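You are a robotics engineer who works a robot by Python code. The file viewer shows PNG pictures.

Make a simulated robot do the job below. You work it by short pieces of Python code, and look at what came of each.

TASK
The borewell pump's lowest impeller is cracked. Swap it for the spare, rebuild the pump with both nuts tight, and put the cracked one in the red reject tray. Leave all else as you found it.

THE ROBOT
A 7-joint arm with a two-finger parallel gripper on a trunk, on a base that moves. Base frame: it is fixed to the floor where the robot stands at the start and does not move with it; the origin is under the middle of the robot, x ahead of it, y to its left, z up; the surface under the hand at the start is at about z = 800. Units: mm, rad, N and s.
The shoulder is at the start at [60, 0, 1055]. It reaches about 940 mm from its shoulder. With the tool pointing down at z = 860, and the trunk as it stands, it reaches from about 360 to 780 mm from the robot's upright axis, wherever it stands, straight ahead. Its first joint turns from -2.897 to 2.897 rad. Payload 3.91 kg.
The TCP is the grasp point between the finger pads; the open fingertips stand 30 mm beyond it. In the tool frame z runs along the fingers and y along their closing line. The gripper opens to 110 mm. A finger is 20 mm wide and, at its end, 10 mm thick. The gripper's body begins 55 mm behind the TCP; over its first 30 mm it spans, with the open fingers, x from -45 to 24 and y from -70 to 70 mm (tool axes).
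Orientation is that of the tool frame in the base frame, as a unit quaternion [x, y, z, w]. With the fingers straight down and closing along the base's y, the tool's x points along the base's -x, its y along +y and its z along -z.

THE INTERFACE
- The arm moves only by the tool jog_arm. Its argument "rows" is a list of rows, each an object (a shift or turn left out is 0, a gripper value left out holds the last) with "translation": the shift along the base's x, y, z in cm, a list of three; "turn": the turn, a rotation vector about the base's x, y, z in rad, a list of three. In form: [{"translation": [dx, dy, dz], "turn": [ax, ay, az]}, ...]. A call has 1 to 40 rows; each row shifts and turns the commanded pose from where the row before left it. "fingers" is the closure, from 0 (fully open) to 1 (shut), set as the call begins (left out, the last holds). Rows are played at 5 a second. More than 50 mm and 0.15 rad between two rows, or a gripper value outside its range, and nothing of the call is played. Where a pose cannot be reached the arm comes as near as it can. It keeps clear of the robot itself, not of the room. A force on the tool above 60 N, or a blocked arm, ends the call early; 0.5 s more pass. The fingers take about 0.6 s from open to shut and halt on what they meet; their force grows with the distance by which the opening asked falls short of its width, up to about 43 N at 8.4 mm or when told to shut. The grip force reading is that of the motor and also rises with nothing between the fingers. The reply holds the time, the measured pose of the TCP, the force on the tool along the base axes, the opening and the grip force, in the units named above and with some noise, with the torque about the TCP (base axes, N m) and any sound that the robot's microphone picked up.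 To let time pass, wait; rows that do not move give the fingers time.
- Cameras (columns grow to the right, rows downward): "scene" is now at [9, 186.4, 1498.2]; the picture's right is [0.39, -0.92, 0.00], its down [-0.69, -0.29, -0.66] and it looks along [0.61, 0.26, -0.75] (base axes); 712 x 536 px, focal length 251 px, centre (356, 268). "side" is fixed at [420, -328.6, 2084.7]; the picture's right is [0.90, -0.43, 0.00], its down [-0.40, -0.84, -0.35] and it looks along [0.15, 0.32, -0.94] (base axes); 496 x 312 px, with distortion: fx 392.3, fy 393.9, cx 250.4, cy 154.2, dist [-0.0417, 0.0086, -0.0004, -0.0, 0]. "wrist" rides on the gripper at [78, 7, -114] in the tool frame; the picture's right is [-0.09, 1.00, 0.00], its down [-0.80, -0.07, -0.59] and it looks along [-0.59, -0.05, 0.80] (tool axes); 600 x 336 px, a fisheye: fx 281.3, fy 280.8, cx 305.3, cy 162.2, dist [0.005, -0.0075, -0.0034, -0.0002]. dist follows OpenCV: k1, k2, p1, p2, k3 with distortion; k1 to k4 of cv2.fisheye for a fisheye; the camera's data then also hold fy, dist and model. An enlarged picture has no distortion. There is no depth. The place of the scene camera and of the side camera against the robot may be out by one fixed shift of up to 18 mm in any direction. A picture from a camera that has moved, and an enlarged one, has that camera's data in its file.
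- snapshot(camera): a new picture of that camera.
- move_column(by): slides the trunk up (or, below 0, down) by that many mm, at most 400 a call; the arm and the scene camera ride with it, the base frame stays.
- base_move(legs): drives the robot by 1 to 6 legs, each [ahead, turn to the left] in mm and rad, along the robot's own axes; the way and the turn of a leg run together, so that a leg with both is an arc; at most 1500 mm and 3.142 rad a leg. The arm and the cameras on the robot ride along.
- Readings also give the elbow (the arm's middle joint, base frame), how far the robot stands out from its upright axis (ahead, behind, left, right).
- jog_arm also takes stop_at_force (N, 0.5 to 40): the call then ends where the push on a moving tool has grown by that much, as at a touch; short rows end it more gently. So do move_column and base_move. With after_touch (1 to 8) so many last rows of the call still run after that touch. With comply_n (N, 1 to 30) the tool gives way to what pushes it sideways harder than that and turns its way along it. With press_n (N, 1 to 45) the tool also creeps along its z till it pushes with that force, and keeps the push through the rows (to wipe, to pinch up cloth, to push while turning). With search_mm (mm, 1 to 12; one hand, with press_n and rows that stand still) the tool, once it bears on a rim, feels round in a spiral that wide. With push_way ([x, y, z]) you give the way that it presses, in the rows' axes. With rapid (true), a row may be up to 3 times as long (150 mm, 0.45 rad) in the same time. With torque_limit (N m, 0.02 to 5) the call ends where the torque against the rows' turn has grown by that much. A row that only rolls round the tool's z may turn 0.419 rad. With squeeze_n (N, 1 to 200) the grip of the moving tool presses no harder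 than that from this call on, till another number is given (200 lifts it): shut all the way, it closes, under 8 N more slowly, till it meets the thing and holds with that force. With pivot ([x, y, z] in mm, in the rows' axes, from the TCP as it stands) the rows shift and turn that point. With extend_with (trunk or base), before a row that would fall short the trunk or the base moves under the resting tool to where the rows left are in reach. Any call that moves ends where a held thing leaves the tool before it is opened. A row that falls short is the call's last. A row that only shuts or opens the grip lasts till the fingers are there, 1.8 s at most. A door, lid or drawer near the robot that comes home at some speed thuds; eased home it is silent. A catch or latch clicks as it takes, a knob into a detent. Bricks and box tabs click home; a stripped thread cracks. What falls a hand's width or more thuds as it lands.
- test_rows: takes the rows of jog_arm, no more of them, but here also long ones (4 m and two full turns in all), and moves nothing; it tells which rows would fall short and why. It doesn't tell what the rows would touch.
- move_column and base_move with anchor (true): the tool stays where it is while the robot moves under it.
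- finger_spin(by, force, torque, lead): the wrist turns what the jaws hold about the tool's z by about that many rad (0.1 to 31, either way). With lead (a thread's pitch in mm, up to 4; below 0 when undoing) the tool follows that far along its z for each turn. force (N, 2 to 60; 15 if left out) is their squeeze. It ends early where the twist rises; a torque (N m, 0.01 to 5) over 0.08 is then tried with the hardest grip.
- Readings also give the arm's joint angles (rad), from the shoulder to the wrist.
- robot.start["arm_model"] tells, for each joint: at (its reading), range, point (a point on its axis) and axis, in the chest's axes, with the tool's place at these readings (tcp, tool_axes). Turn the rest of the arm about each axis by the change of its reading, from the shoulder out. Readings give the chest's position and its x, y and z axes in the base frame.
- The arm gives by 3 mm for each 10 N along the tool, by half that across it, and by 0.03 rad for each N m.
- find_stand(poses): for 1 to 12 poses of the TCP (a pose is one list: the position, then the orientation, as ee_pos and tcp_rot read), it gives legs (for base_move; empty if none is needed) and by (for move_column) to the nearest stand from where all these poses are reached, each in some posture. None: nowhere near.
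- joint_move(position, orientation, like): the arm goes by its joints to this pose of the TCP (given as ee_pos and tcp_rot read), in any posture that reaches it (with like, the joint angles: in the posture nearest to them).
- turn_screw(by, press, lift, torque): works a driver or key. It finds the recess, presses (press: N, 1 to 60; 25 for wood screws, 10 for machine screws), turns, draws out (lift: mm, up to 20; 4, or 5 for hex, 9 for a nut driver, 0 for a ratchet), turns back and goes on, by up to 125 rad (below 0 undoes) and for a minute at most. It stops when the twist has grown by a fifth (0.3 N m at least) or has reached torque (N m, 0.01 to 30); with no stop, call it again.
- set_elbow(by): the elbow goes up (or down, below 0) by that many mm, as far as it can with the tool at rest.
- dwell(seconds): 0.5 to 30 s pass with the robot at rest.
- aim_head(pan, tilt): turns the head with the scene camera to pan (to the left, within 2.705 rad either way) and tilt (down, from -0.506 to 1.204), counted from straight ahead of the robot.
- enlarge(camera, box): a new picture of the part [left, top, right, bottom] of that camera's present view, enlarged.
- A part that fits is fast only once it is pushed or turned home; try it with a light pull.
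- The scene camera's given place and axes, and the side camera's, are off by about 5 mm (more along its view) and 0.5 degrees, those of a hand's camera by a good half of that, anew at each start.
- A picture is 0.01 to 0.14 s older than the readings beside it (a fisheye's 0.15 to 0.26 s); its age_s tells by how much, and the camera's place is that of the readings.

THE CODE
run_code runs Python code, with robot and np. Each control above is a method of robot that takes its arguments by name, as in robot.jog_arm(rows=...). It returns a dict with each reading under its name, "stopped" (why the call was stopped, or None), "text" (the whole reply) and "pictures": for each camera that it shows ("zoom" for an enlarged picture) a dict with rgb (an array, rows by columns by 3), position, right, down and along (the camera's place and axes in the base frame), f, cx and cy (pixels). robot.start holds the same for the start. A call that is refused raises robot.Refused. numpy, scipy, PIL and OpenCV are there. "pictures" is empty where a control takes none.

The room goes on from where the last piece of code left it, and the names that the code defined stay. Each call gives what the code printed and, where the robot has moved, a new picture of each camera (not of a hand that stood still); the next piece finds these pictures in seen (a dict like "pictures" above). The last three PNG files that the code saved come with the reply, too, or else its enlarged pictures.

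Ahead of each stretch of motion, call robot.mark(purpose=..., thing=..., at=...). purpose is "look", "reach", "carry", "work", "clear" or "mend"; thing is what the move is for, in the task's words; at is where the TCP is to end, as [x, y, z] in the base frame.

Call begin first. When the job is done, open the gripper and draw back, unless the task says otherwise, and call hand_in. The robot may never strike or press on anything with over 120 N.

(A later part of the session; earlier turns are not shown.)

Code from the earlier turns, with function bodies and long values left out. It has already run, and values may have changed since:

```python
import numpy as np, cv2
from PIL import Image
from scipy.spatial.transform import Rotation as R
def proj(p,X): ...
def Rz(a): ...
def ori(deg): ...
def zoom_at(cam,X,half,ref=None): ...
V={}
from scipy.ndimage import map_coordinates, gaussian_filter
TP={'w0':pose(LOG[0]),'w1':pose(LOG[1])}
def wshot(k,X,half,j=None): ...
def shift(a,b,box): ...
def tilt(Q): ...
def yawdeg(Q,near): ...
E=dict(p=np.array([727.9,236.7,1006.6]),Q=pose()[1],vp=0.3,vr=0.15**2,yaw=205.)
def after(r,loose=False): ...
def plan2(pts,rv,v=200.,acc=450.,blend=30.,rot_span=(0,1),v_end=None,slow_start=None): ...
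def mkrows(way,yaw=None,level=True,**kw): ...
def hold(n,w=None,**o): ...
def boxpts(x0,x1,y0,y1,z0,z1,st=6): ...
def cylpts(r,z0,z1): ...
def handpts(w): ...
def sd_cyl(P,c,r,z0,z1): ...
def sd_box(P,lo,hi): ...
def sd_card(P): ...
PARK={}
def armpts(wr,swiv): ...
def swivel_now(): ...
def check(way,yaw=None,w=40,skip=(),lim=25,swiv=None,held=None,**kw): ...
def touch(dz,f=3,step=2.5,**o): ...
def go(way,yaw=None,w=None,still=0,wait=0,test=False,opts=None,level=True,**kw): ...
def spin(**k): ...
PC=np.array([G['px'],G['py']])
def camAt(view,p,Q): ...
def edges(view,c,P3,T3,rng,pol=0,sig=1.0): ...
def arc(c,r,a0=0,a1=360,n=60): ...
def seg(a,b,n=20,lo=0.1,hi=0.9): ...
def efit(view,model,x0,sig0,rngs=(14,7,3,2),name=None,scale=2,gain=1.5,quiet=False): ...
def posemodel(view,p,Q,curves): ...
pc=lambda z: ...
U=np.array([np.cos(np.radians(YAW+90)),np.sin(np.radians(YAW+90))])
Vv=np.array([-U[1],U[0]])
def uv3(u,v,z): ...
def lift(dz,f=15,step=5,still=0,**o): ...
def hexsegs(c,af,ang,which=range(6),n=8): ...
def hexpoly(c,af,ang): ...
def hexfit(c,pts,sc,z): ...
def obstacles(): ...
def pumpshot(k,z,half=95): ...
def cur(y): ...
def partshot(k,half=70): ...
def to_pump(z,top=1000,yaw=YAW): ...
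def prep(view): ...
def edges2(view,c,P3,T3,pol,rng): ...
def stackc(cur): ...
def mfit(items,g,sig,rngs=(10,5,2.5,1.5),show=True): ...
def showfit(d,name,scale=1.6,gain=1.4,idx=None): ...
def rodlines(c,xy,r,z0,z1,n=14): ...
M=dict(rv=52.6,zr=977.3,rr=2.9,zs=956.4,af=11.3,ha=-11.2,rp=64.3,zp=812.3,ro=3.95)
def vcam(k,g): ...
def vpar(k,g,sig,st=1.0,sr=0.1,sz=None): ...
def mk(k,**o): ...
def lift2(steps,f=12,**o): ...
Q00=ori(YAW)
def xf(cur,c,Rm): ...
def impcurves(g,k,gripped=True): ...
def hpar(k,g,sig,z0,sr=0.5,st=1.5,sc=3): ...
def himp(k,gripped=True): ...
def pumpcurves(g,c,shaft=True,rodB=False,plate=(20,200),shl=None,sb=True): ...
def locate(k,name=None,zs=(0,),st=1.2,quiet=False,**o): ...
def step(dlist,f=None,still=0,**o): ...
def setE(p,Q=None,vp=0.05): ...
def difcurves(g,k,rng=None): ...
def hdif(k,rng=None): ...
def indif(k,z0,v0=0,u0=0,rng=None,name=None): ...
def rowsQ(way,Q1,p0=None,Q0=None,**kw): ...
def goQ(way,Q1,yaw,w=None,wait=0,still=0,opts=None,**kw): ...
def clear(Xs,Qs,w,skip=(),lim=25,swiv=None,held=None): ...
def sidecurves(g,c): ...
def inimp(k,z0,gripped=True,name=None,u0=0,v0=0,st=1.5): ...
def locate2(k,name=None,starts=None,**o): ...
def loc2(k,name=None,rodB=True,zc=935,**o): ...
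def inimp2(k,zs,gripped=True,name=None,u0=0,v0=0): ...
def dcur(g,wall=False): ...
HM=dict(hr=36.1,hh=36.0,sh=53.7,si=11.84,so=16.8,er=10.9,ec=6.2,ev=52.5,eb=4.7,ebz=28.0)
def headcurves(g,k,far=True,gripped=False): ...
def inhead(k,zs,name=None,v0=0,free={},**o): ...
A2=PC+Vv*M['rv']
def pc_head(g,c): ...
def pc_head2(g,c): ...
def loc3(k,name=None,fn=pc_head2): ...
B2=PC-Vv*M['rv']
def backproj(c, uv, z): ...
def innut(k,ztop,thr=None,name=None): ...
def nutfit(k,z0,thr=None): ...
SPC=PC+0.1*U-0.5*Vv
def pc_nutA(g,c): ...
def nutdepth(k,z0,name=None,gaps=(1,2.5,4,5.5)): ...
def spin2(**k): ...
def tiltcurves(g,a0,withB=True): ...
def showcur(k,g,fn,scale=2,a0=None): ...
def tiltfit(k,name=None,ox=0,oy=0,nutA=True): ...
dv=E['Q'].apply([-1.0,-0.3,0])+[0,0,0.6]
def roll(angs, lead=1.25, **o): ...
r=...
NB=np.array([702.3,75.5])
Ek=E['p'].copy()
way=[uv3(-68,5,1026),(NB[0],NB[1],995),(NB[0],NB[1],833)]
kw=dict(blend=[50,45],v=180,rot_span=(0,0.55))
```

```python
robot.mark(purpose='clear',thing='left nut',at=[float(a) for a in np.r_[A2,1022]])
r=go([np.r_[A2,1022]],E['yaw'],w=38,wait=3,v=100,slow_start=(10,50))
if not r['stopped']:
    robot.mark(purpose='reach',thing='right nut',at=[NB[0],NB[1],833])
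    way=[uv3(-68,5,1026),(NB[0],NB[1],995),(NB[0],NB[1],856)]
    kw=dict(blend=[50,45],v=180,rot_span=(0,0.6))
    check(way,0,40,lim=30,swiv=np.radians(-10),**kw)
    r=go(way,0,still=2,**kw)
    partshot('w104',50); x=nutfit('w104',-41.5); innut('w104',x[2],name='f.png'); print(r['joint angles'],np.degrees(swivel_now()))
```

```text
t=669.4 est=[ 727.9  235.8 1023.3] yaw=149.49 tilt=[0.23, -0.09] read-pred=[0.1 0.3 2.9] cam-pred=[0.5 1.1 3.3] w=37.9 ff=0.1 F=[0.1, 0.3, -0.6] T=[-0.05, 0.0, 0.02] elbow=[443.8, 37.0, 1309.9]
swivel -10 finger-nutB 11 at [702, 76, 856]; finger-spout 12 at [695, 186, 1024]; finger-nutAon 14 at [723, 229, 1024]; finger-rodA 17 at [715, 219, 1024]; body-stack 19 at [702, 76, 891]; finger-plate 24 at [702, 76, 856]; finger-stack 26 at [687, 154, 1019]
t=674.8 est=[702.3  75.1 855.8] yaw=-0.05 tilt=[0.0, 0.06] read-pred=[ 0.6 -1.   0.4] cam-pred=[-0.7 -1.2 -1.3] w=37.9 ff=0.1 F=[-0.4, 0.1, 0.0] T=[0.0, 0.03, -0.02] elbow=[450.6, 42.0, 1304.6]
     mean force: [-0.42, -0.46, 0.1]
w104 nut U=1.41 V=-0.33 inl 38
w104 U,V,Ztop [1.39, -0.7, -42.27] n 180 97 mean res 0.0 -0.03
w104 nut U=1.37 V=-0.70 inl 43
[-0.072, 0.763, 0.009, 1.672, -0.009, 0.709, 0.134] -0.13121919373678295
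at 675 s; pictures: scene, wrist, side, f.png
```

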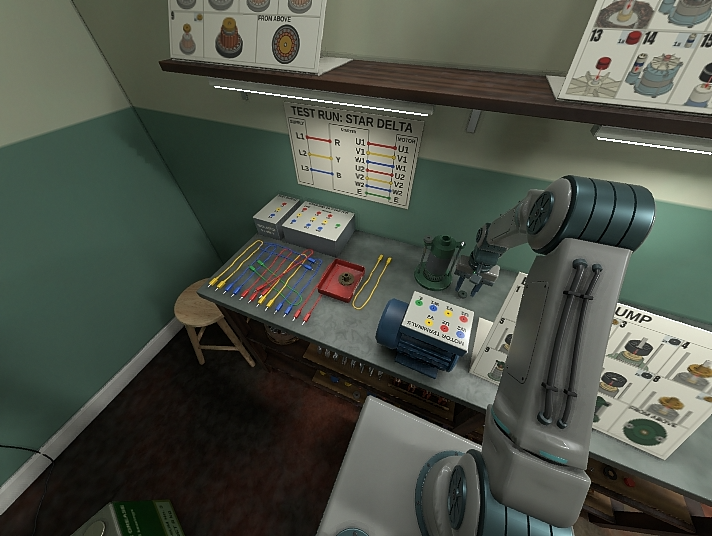

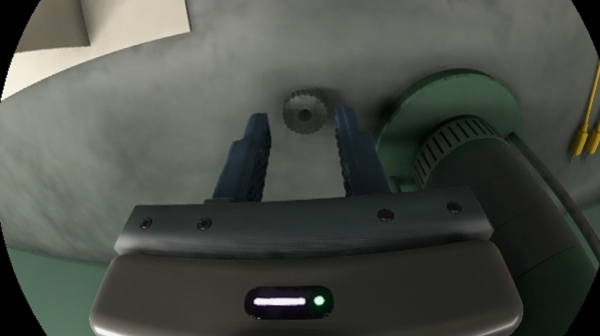

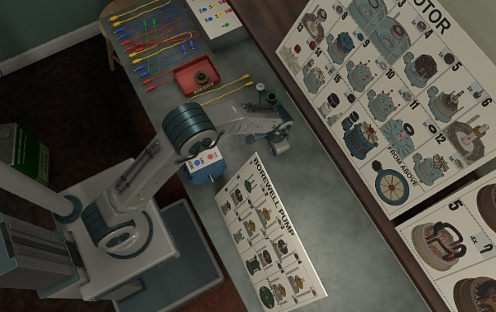

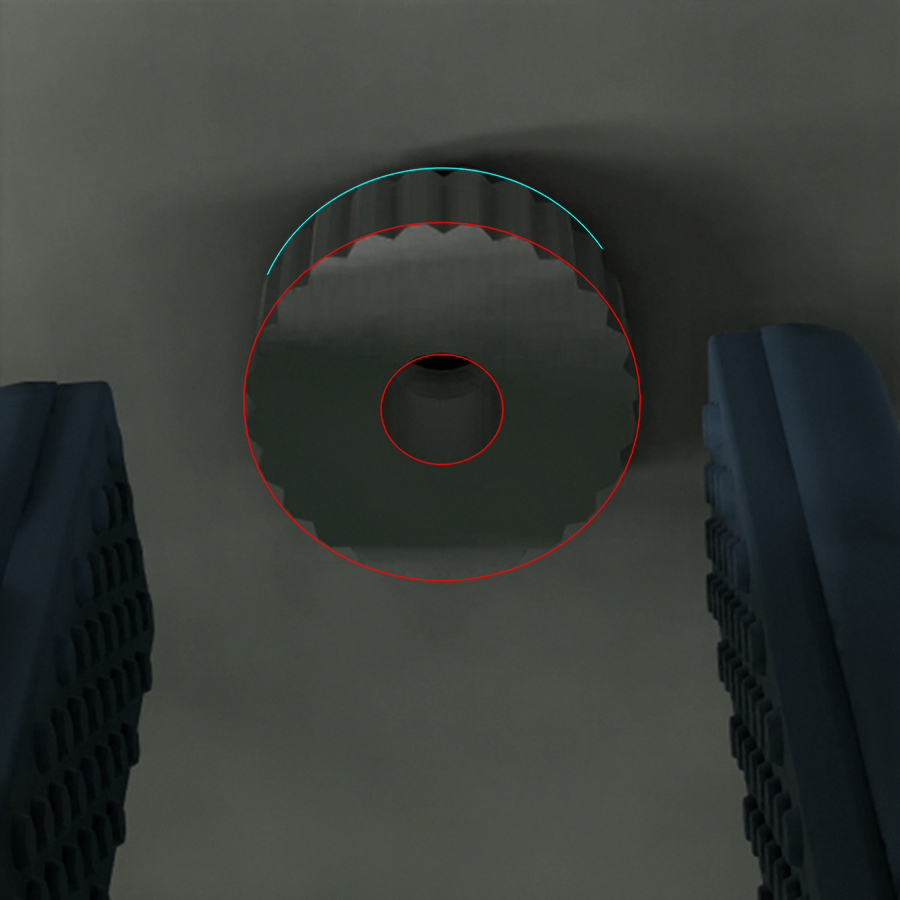

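```python
d3=E['Q'].apply([-0.3,1.4,0])
r=go([E['p']+d3+[0,0,-9],E['p']+d3+[0,0,-22.6]],0,v=70,blend=5)
if not r['stopped']:
    r=hold(3,w=0)
    partshot('w105',50); x=nutfit('w105',-19.4); nu=innut('w105',-19.4,name='f.png')
    PARK.pop('nutB',None); p=E['p']; YB=0
    tgt=np.r_[B2,0]+ori(YB).apply([-0.55-nu[1],-0.05-nu[0],0])
    way=[(p[0],p[1],1005),tgt+[-25,-25,1022],tgt+[0,0,1022],tgt+[0,0,1015.5]]
    kw=dict(blend=[50,20,5],v=160,acc=350,slow_start=(8,35),v_end=(16,45))
    check(way,YB,27,lim=35,held=(14,4.5,15),**kw)
```

```text
t=675.9 est=[703.   76.4 833. ] yaw=-0.04 tilt=[0.02, 0.06] read-pred=[ 1.8 -0.4 -0.9] cam-pred=[ 0.8 -0.1 -0.4] w=37.9 ff=0.0 F=[-0.4, -0.5, 0.2] T=[0.0, 0.0, -0.01] elbow=[460.0, 42.8, 1289.9]
t=676.8 est=[703.2  76.4 832.9] yaw=-0.07 tilt=[0.02, 0.08] read-pred=[ 1.3 -0.3 -0.7] cam-pred=[ 0.3  0.  -0.2] w=26.7 ff=42.9 F=[0.5, -0.6, 0.2] T=[0.0, 0.04, 0.01] elbow=[460.0, 42.8, 1289.9]
     mean force: [-0.1, -0.06, -0.09]
w105 nut U=0.06 V=-0.59 inl 43
w105 U,V,Ztop [0.04, -0.74, -19.67] n 182 74 mean res -0.004 -0.027
w105 nut U=0.06 V=-0.59 inl 43
swivel 0 held-rodB 10 at [754, 129, 1022]; finger-spout 11 at [762, 136, 1016]; finger-rodB 12 at [762, 136, 1016]; held-stack 17 at [762, 136, 1016]; body-stack 18 at [703, 76, 833]; finger-stack 22 at [762, 136, 1016]; held-spout 22 at [762, 136, 1016]; arm-shelf 23 at [760, 135, 1021]; finger-plate 24 at [703, 76, 833]; body-rodB 30 at [703, 76, 833]; arm-card 33 at [703, 76, 833]
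at 677 s; pictures: scene, wrist, side, f.png
```

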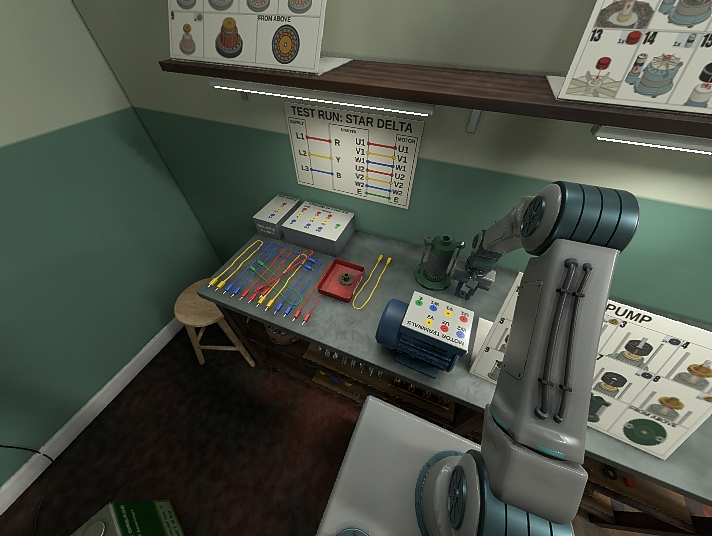

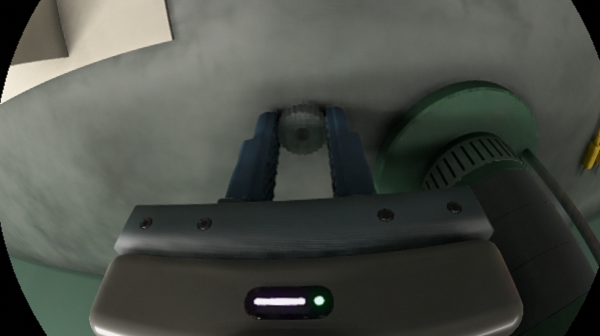

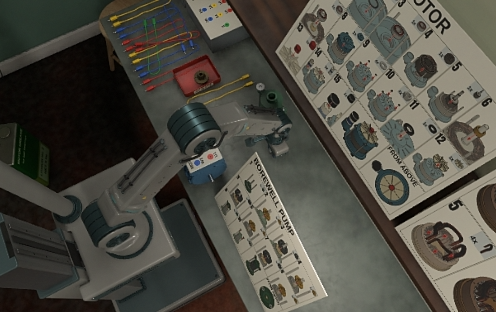

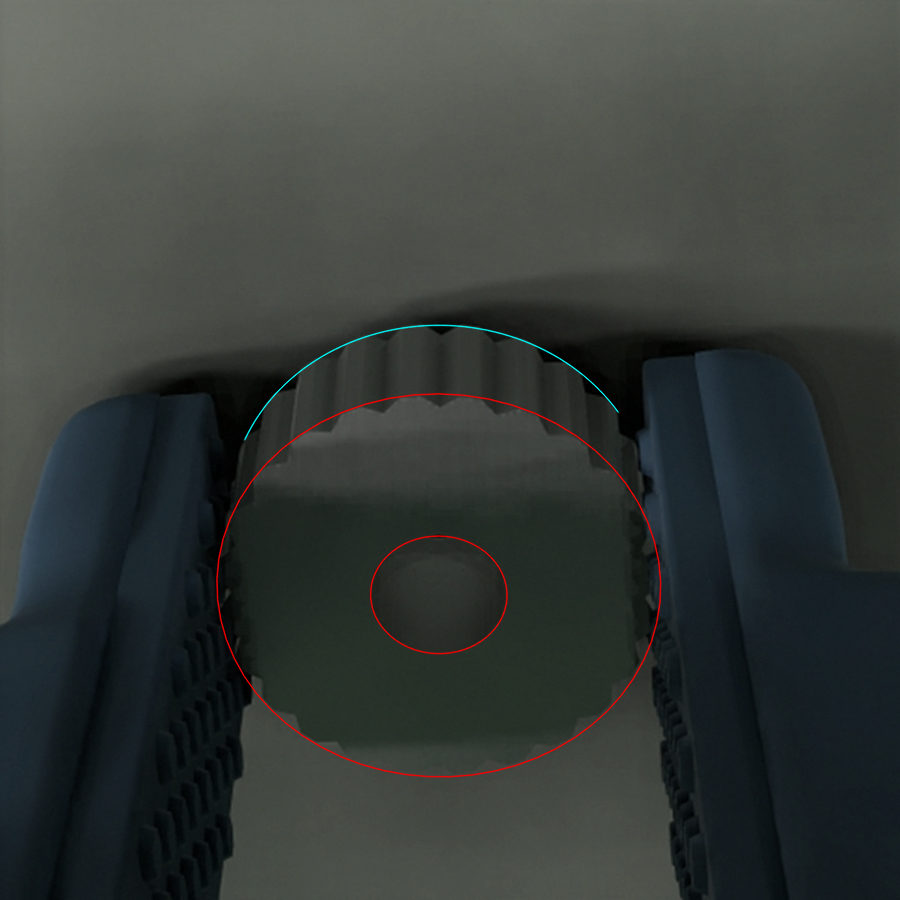

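```python
way=[(p[0],p[1],1003),tgt+[-25,-25,1020],tgt+[0,0,1020],tgt+[0,0,1015.5]]
robot.mark(purpose='carry',thing='right nut',at=[float(a) for a in tgt+[0,0,1004]])
r=go(way,YB,still=3,**kw)
if not r['stopped']:
    partshot('w106',50); x=nutfit('w106',-19.5)
    wshot('w107',E['p']+E['Q'].apply([0,15,50]),120); TP['w107']=(E['p'].copy(),E['Q'])
    def pc_nutB(g,c):
        return [arc((*PC,g['zp']),g['rp'],110,262,80)+(1,)]+rodlines(c,B2,g['ro'],822,925,16)+[arc((*SPC,982.0),HM['si'],-20,200,50),arc((*SPC,982.0),HM['so'],20,170,30),arc((*SPC,964.1),36.1,128,215,30)]
    p,Q=loc3('w107','f.png',fn=pc_nutB)
    print('nut centre off the rod (tool x,y):',Q.inv().apply(p+Q.apply([x[1],x[0],34.5])-np.r_[B2,981])[:2])
```

```text
t=680.1 est=[ 761.1  135.7 1015.5] yaw=-0.03 tilt=[0.05, -0.04] read-pred=[-0.8 -1.2  1. ] cam-pred=[-2.6 -1.3 -1.2] w=26.7 ff=42.9 F=[-0.2, -0.8, 0.2] T=[0.0, 0.01, -0.01] elbow=[430.4, 63.2, 1320.9]
     mean force: [0.24, -0.31, -0.53]
w106 nut U=0.04 V=-0.64 inl 39
w106 U,V,Ztop [0.14, 0.35, -17.52] n 180 29 mean res 0.002 -0.255
w107 hand: u=-1.80 v=-54.54 z=1013.46 tilt [0.54, -0.14] yaw -0.02 inl 150 / 222
nut centre off the rod (tool x,y): [ 1.3 -2.1]
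at 680 s; pictures: scene, wrist, side, f.png
```

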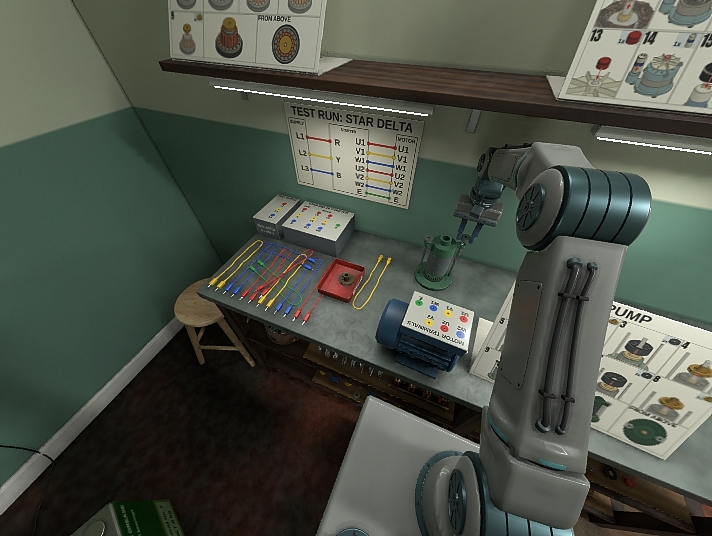

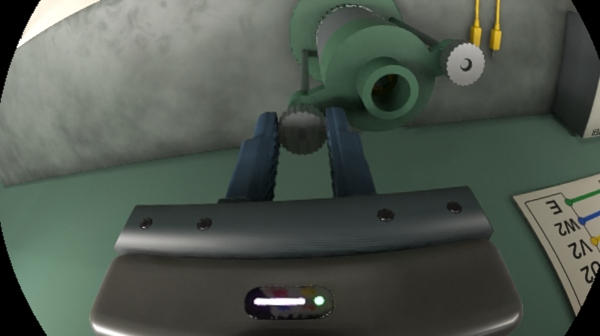

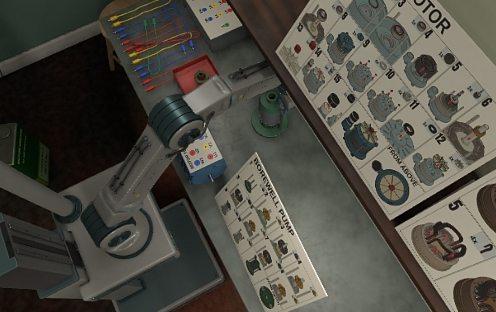

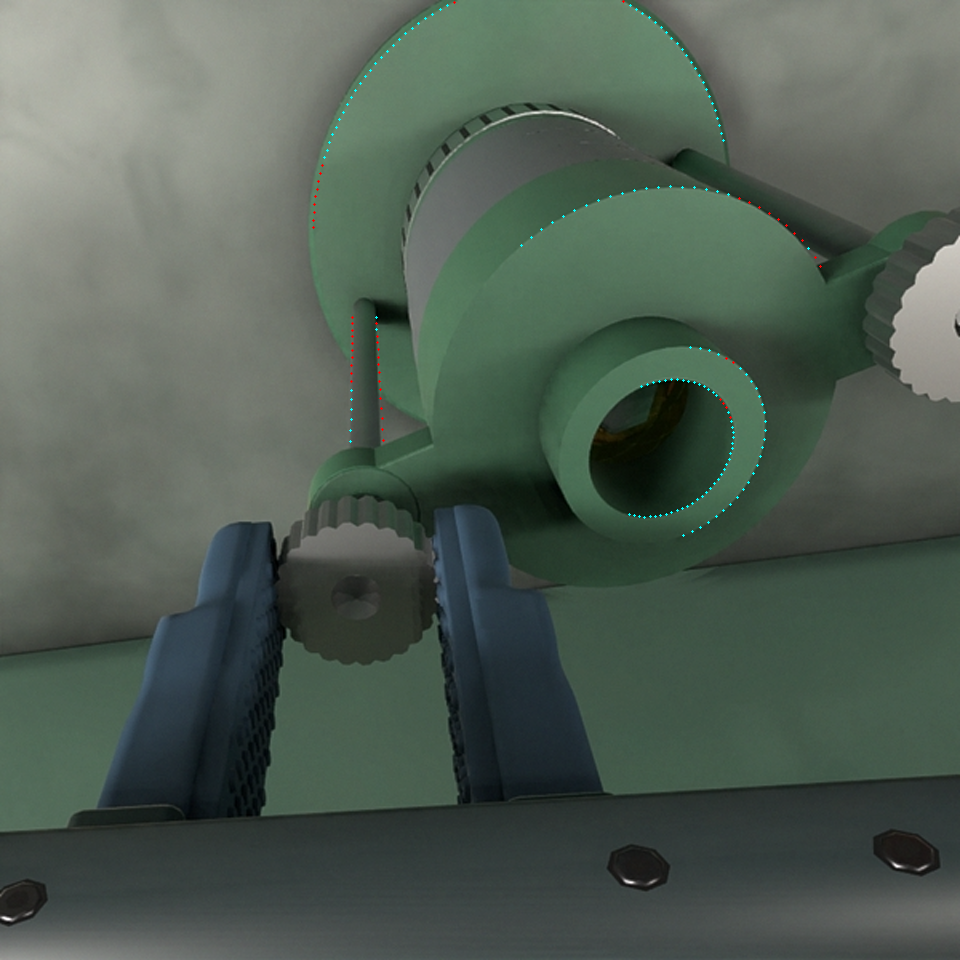

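```python
V['w108']=robot.enlarge(camera='wrist',box=[255,0,505,170])['pictures']['zoom']; TP['w108']=(E['p'].copy(),E['Q'])
V['w109']=robot.enlarge(camera='wrist',box=[255,35,365,160])['pictures']['zoom']; TP['w109']=TP['w108']
k='w108'
def cams(g,kk):
    p0,Q0=TP[k]; return camAt(V[kk],p0+np.r_[g[k+'u']*U+g[k+'v']*Vv,g[k+'z']],R.from_rotvec(np.radians(np.r_[g[k+'a']*U+g[k+'b']*Vv,g[k+'c']]))*Q0)
def f1(g):
    c=cams(g,'w108'); S=PC+g['hu']*U+g['hv']*Vv
    return c,[arc((*PC,g['zp']),g['rp'],112,150,30)+(1,),arc((*PC,g['zp']),g['rp'],215,290,50)+(1,)]+rodlines(c,A2,g['ro'],830,925,16)+[arc((*A2,977.3),2.89,-60,100,14),arc((*A2,979.6),4.31,0,350,24),arc((*S,982.0),HM['si'],0,350,60),arc((*S,982.0),HM['so'],0,200,40),arc((*S,964.1),36.1,128,215,30)]
def f2(g):
    c=cams(g,'w109'); S=B2+g['eu']*U+g['ev']*Vv
    return c,rodlines(c,B2,g['ro'],822,935,24)+[arc((*S,964.1),10.5,125,240,24)]
best=None
for a,b,c_ in [(0,0,0),(-1.2,-1.2,-1.5),(-1.5,0,0),(0,-1.5,0),(-1.5,-1.5,0),(0,0,-2)]:
    g=dict(M); sig=dict(hu=0.5,hv=0.5,eu=0.5,ev=0.5); g.update(hu=0,hv=0,eu=0,ev=0); vpar(k,g,sig,st=1.5,sr=0.15,sz=1.5); g[k+'u']=a; g[k+'v']=b; g[k+'z']=c_
    d=mfit([(V['w108'],f1),(V['w109'],f2)],g,sig,rngs=(8,5,2.5,1.5),show=False); n=sum(int(q[2].sum()) for q in d['_pts'])
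    if best is None or n>best[0]: best=(n,d)
n,d=best
p=TP[k][0]+np.r_[d[k+'u']*U+d[k+'v']*Vv,d[k+'z']]; Q=R.from_rotvec(np.radians(np.r_[d[k+'a']*U+d[k+'b']*Vv,d[k+'c']]))*TP[k][1]
print(n,[len(q[2]) for q in d['_pts']],{a:round(d[a],2) for a in ('hu','hv','eu','ev')},p,np.round(tilt(Q),2).tolist(),yawdeg(Q,0))
print('nut bottom off the rod (tool x,y):',np.round(Q.inv().apply(p+Q.apply([-0.64,0.04,34.5])-np.r_[B2,981])[:2],2).tolist())
showfit(d,'f.png',1.8,1.5,idx=[0]); showfit(d,'f2.png',1.5,1.8,idx=[1])
```

```text
239 [280, 72] {'hu': np.float64(0.78), 'hv': np.float64(1.36), 'eu': np.float64(0.1), 'ev': np.float64(0.21)} [ 760.   135.3 1015.4] [0.06, -0.3] 0.004042220405057405
nut bottom off the rod (tool x,y): [0.75, -0.77]
at 680 s; pictures: f.png, f2.png
```

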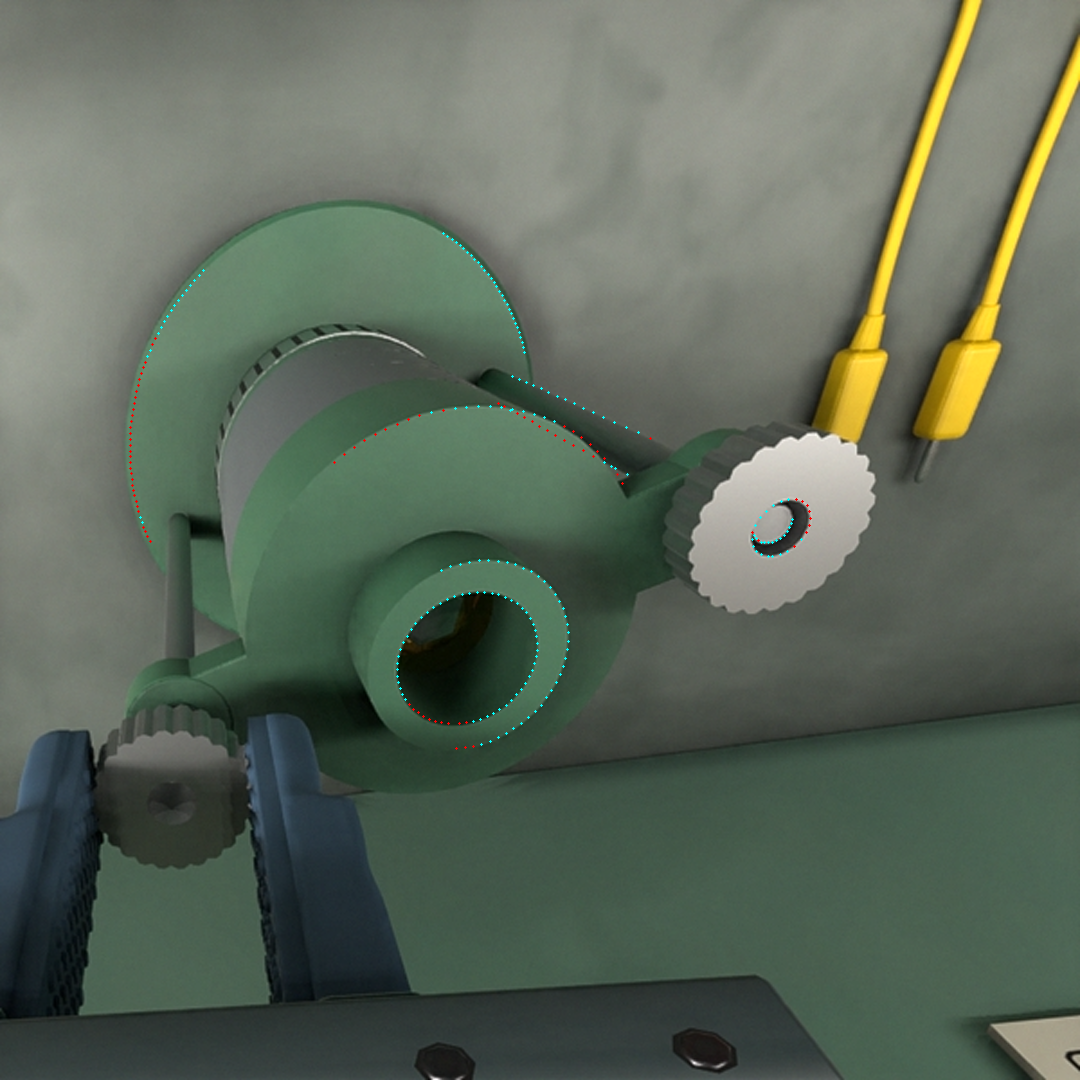

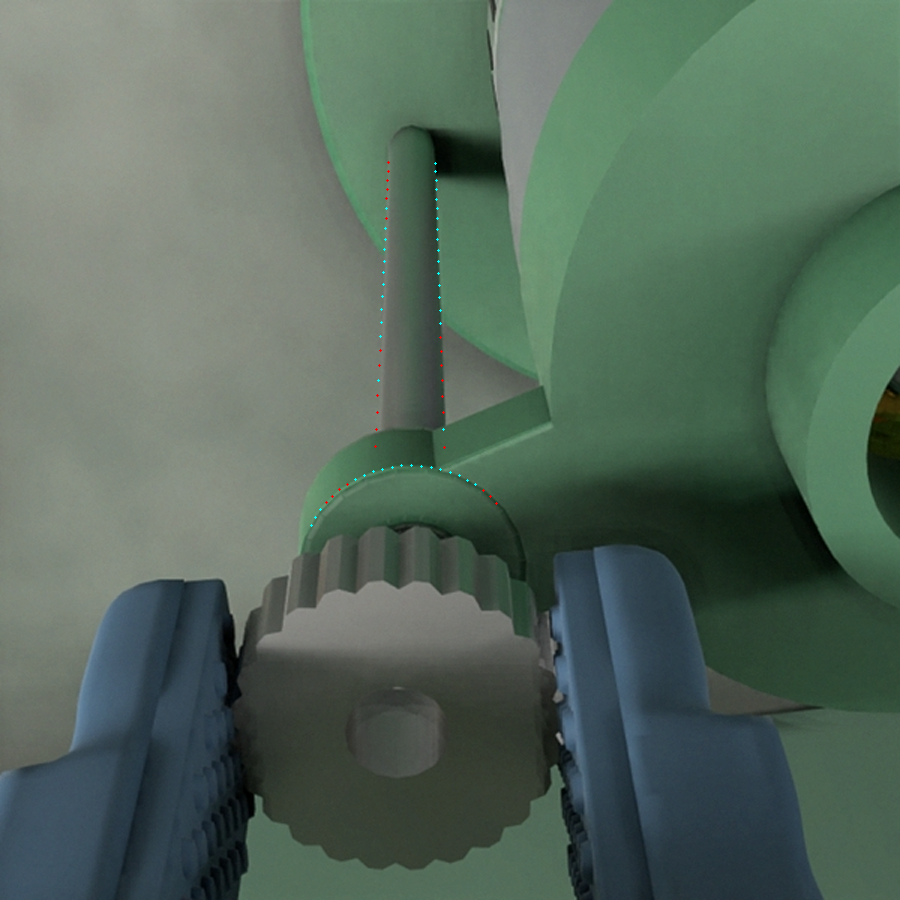

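```python
setE(p,vp=0.1)
rows=[{'translation':[0.10,0.115,-0.1]}]+[{'translation':[0,0,-0.15]}]*5+[{'translation':[0,0,-0.1]}]*5+[{'translation':[0,0,0]}]*2
r=robot.jog_arm(rows=rows,stop_at_force=5); E['p']=E['p']+[1.0,1.15,-13.5]; after(r)
partshot('w110',50); innut('w110',-19.5,name='f.png'); print(r['joint angles'])
```

```text
t=682.8 est=[ 761.4  135.6 1003.6] yaw=-0.13 tilt=[0.07, -0.13] read-pred=[ 0.5 -1.2  1.7] cam-pred=[ 0.4 -0.5  1.6] w=26.7 ff=42.7 F=[-0.9, -1.3, 0.4] T=[-0.06, 0.05, -0.03] elbow=[433.7, 65.0, 1317.8]
     stopped in row 11: the force on the tool changed by as much as was asked; the commanded pose now lies on the row's line, as far along as the tool got
w110 nut U=0.05 V=-0.64 inl 36
[-0.155, 0.717, 0.017, 1.269, -0.01, 1.154, 0.223]
at 683 s; pictures: scene, wrist, side, f.png
```

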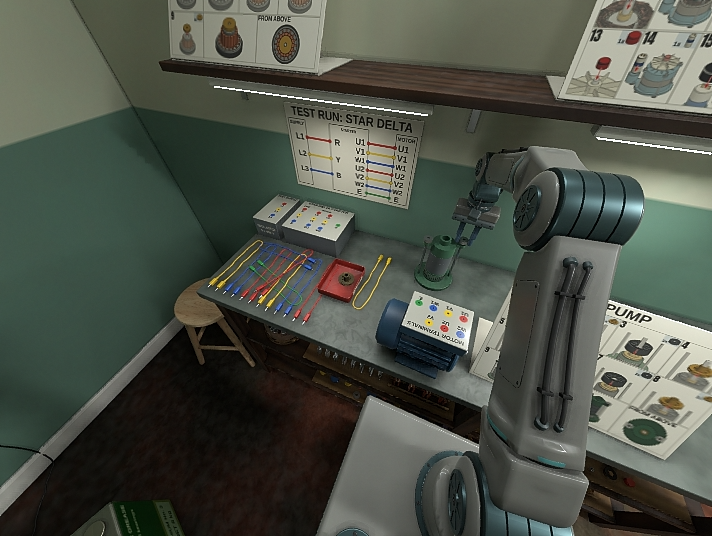

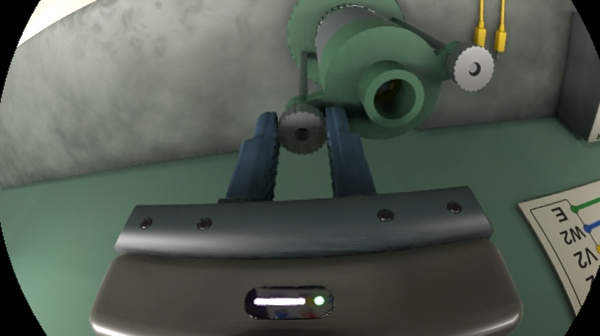

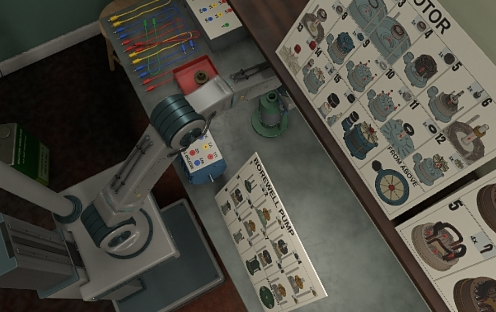

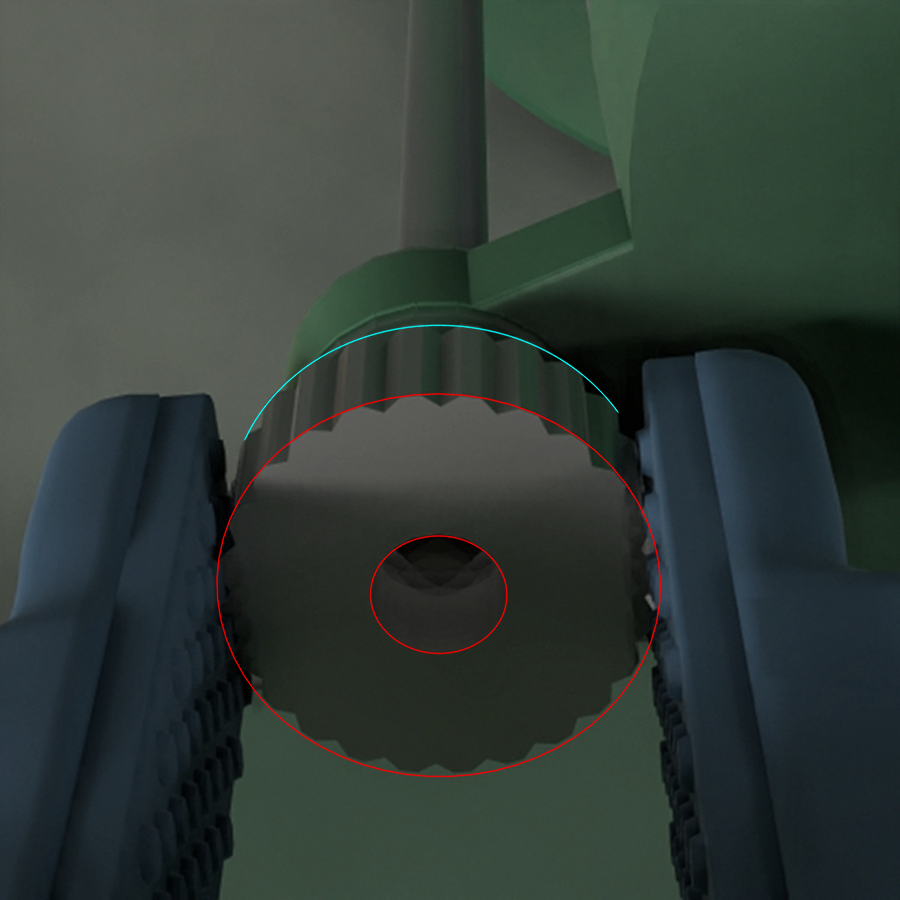

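```python
robot.mark(purpose='work',thing='right nut',at=[float(a) for a in np.r_[B2,998.6]])
angs=(0.2,0.35,0.4,0.4,0.4,0.35,0.22)
rows=[{'translation':[0,0,0]}]*1+[{'translation':[0,0,0],'turn':[0,0,-a]} for a in angs]
r=robot.jog_arm(rows=rows,press_n=3,torque_limit=0.2)
E['Q']=Rz(-sum(angs))*E['Q']; E['yaw']-=np.degrees(sum(angs)); after(r,loose=True); print(r['joint angles'])
F=np.array(r['ft_force'])
if not r['stopped'] and np.hypot(*F[:2])<9:
    r=spin2(by=17,force=15,lead=1.25)
    partshot('w111',45); d=nutdepth('w111',-18.5,'f.png')
```

```text
t=684.9 est=[ 761.8  136.  1002.4] yaw=-132.80 tilt=[-0.12, 0.11] read-pred=[ 0.2 -0.3 -0.4] cam-pred=[ 0.6  1.  -2. ] w=26.7 ff=43.3 F=[-2.8, -3.0, 0.8] T=[0.0, 0.02, 0.02] elbow=[421.2, 129.1, 1302.6]
[-0.447, 0.77, -0.492, 1.264, 0.358, 1.196, 2.311]
t=749.6 est=[763.3 135.9 999.4] yaw=-27.82 tilt=[-0.68, -0.25] read-pred=[ 2.5 -0.7 -2.2] cam-pred=[ 0.5  0.5 -3.8] w=42.5 ff=0.0 F=[0.1, 0.8, -0.2] T=[0.0, -0.02, -0.01] elbow=[433.8, 76.4, 1312.4]
     mean force: [0.07, -0.15, -0.03] | fingers rolled: 17.0 | strokes: 7
[-0.222, 0.724, -0.089, 1.271, 0.051, 1.147, 0.668]
w111 nut U=-0.17 V=0.67 inl 23
w111 {'u': -0.25, 'v': -0.03, 'z': -19.81, 'gap': 3.93} inl 56
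at 750 s; pictures: scene, wrist, side, f.png
```

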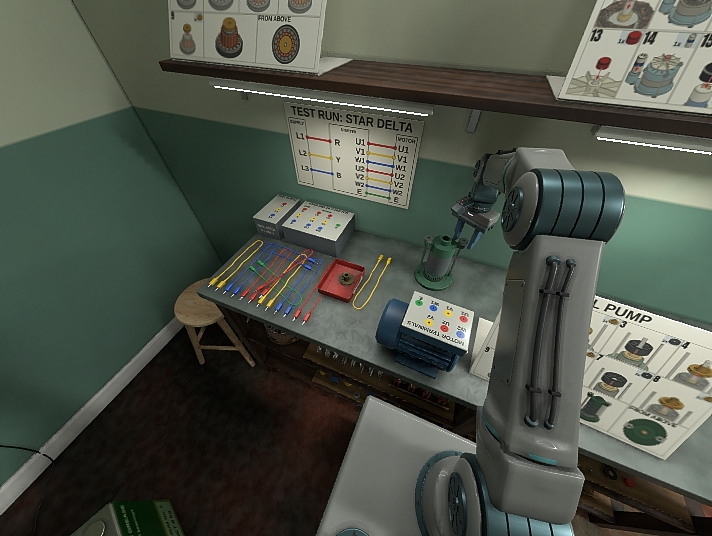

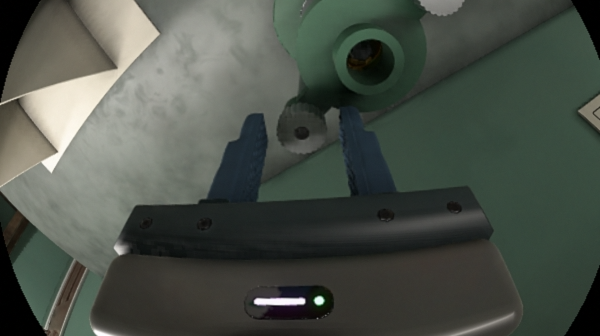

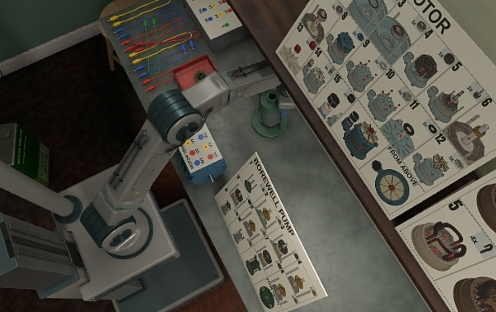

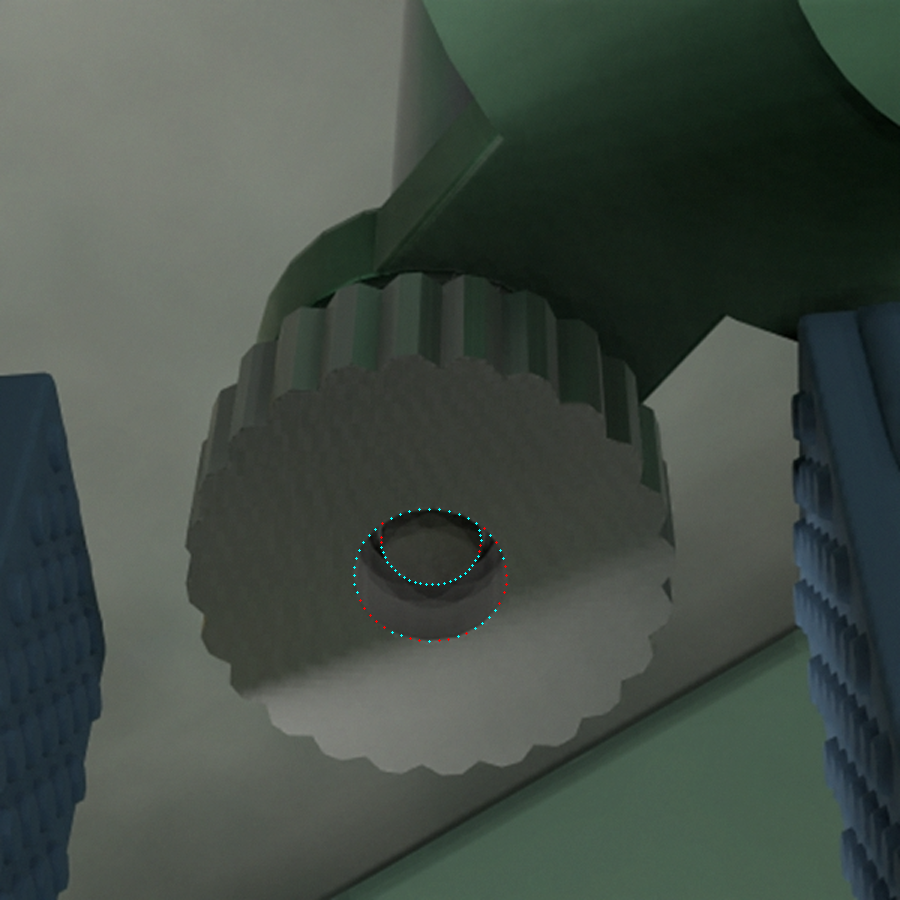

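```python
r=spin2(by=10.5,force=15,lead=1.25); print(r['text'])
partshot('w112',45); d=nutdepth('w112',-19,'f.png')
V['c112']=zoom_at('scene',[PC[0],PC[1],950],32)
Image.fromarray(np.clip(np.asarray(V['c112']['rgb'])*1.4,0,255).astype(np.uint8)).resize((1424,1072),Image.BICUBIC).save('a.png')
```

```text
t=797.7 est=[760.6 137.8 998.5] yaw=-79.84 tilt=[-0.49, -0.4] read-pred=[-2.4  1.  -0.6] cam-pred=[-3.1  2.8 -1.2] w=42.6 ff=0.0 F=[-0.2, -0.8, -0.1] T=[-0.02, -0.02, -0.01] elbow=[429.3, 104.1, 1312.6]
     mean force: [-0.23, 0.02, 0.24] | fingers rolled: 7.208 | strokes: 7 | stopped: it turns too hard, or the strokes slip, at about 0.48 N m
[-0.339, 0.737, -0.288, 1.281, 0.201, 1.145, 1.482]
t: 797.7
ee_pos: [760.9, 136.9, 998.8]
tcp_rot: [0.642, 0.767, -0.001, 0.005]
ft_force: [-0.2, -0.8, -0.1]
mean force: [-0.23, 0.02, 0.24]
ft_torque: [-0.02, -0.02, -0.01]
gripper_width: 42.6
finger_force: 0.0
joint angles: [-0.339, 0.737, -0.288, 1.281, 0.201, 1.145, 1.482]
elbow: [429.3, 104.1, 1312.6]
trunk travel left (down, up): [-500.0, 110.0]
robot x, y, heading: [100.7, 1.4, 0.05]
stands out: [724.0, 253.0, 271.0, 258.0]
chest position: [102.0, 2.4, 1054.1]
chest axes: [[0.9988, 0.0487, -0.0001], [-0.0487, 0.9988, -0.0001], [0.0001, 0.0001, 1.0]]
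head pan, tilt: [0.4, 0.843]
fingers rolled: 7.208
strokes: 7
stopped: it turns too hard, or the strokes slip, at about 0.48 N m
w112 nut U=-0.06 V=-1.45 inl 37
w112 {'u': -0.1, 'v': -1.88, 'z': -19.68, 'gap': 0.14} inl 60
at 798 s; pictures: scene, wrist, side, f.png, a.png
```

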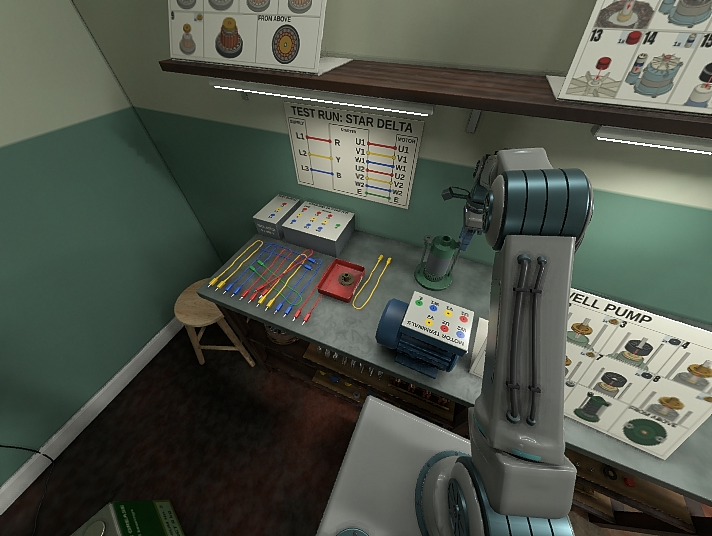

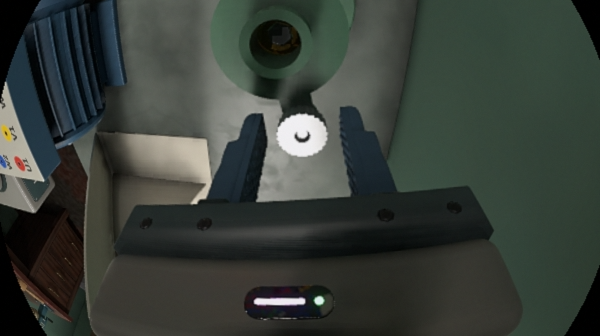

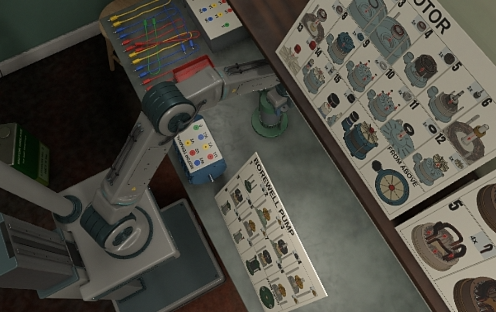

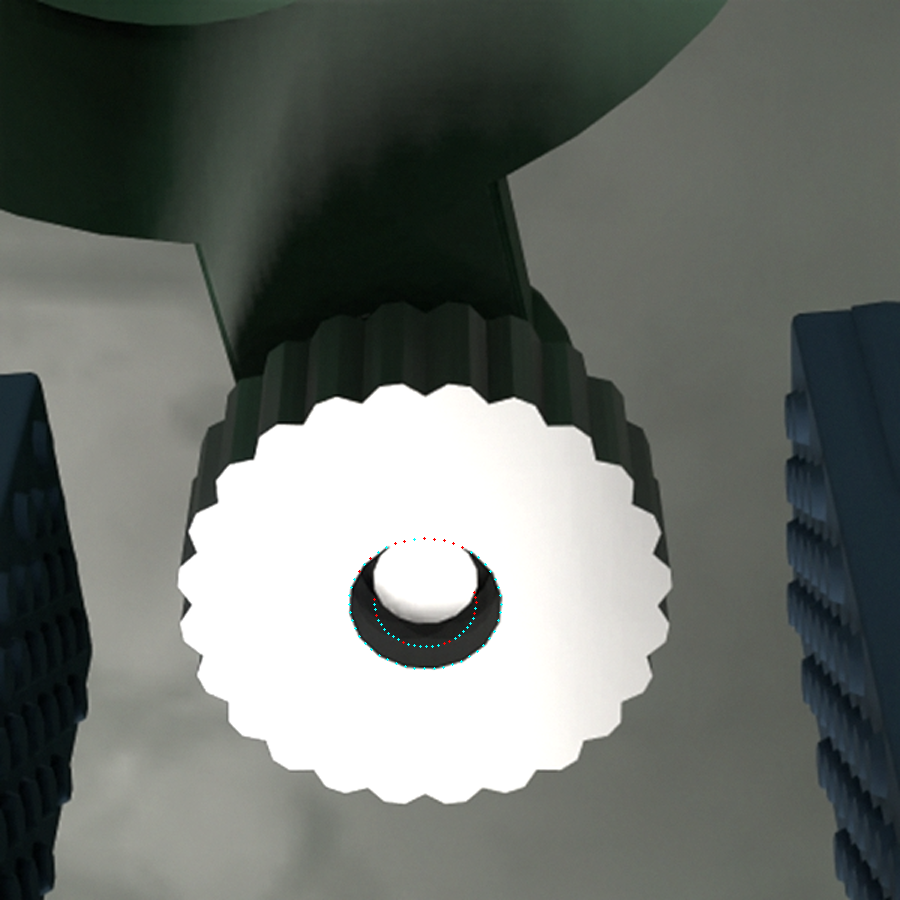

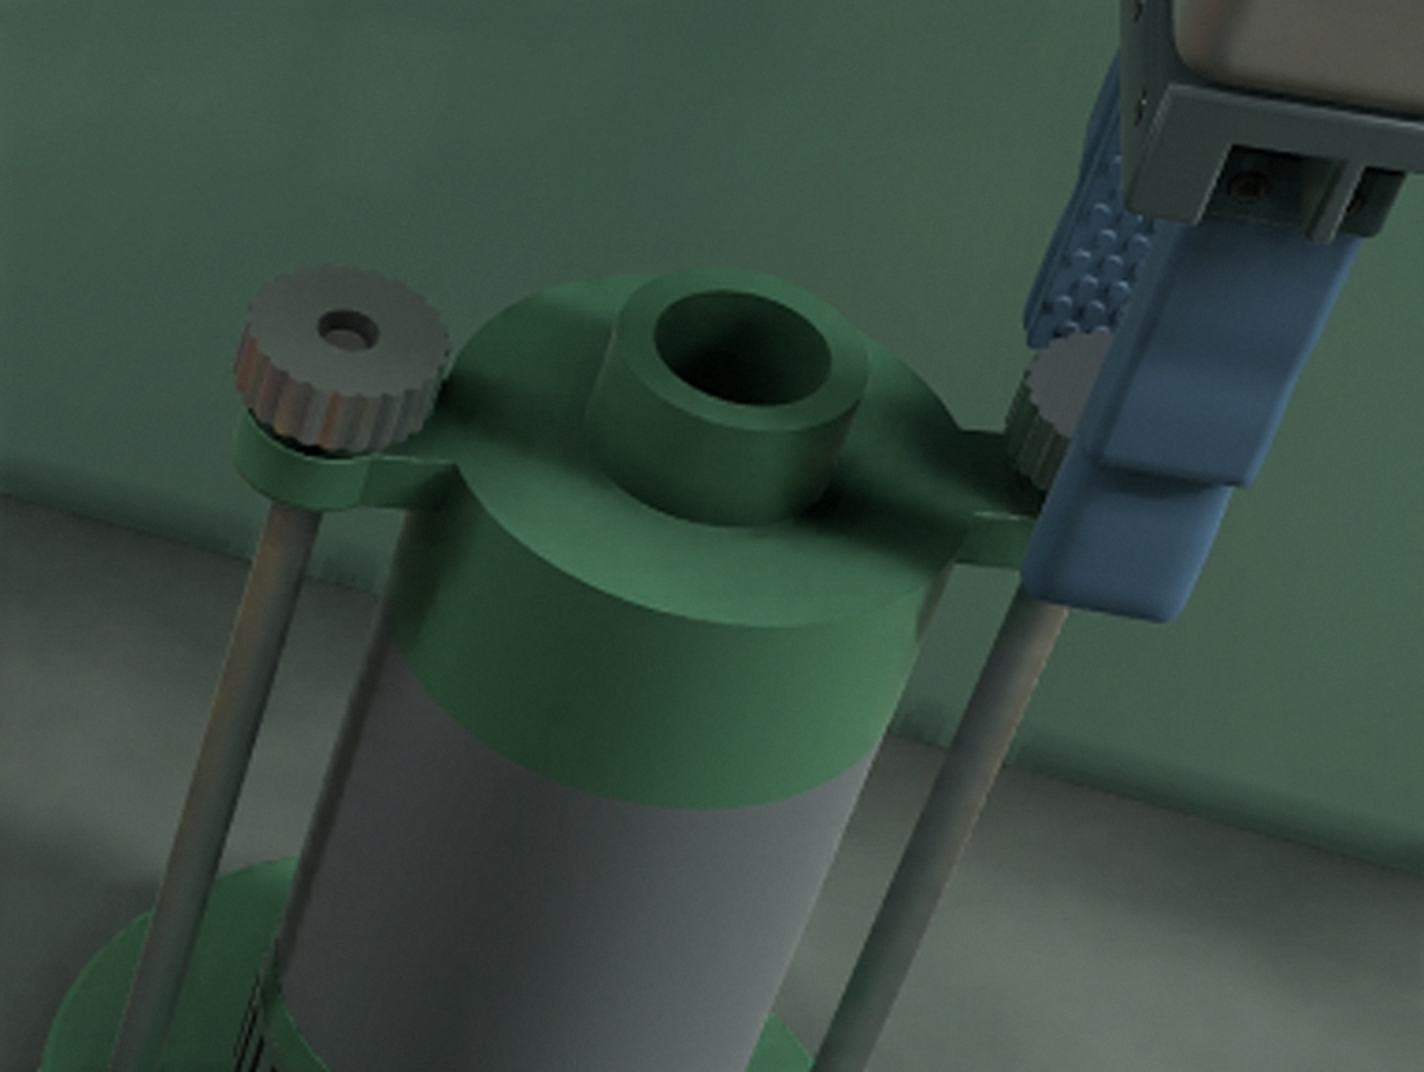

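```python
def knurl_phase(k,z):
    c=camAt(V[k],np.zeros(3),Q00); im=np.asarray(V[k]['rgb']).astype(float).mean(2)
    u0,v0=innut(k,z); C_=np.r_[u0*U+v0*Vv,z]; th=np.radians(np.arange(0,360,0.5))
    P=C_+13.6*(np.cos(th)[:,None]*np.r_[U,0]+np.sin(th)[:,None]*np.r_[Vv,0]); uv=proj(c,P)
    pr=map_coordinates(im,[uv[:,1]-0.5,uv[:,0]-0.5],order=1); s=np.sum(pr*np.exp(1j*24*th))
    return (np.degrees(np.angle(s))/24+E['yaw'])%15
ph0=knurl_phase('w112',-19.5); y0=E['yaw']
r=spin2(by=1.2,force=20,torque=0.8,lead=1.25)
partshot('w113',45); d=nutdepth('w113',-19.5,'f.png',gaps=(2,2.5,3)); print('knurl phase (mod 15 deg)',ph0,knurl_phase('w113',-19.5),'yaw change',E['yaw']-y0)
```

```text
w112 nut U=-0.09 V=-1.77 inl 38
t=804.6 est=[760.6 136.5 998. ] yaw=-148.25 tilt=[-0.83, -0.16] read-pred=[ 0.  -1.3 -0.1] cam-pred=[-0.  -1.3 -1. ] w=42.3 ff=0.1 F=[0.7, 1.3, -0.1] T=[0.02, 0.0, 0.0] elbow=[423.6, 134.9, 1298.5]
     mean force: [0.3, 0.06, 0.1] | fingers rolled: 1.204 | strokes: 2
[-0.485, 0.784, -0.55, 1.278, 0.393, 1.187, 2.557]
w113 nut U=0.31 V=-1.05 inl 42
w113 {'u': 0.31, 'v': -0.87, 'z': -19.21, 'gap': 2.65} inl 63
w113 nut U=0.31 V=-1.05 inl 42
knurl phase (mod 15 deg) 12.75000404346855 7.760039788666916 yaw change -68.40552866137295
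at 805 s; pictures: scene, wrist, side, f.png
```

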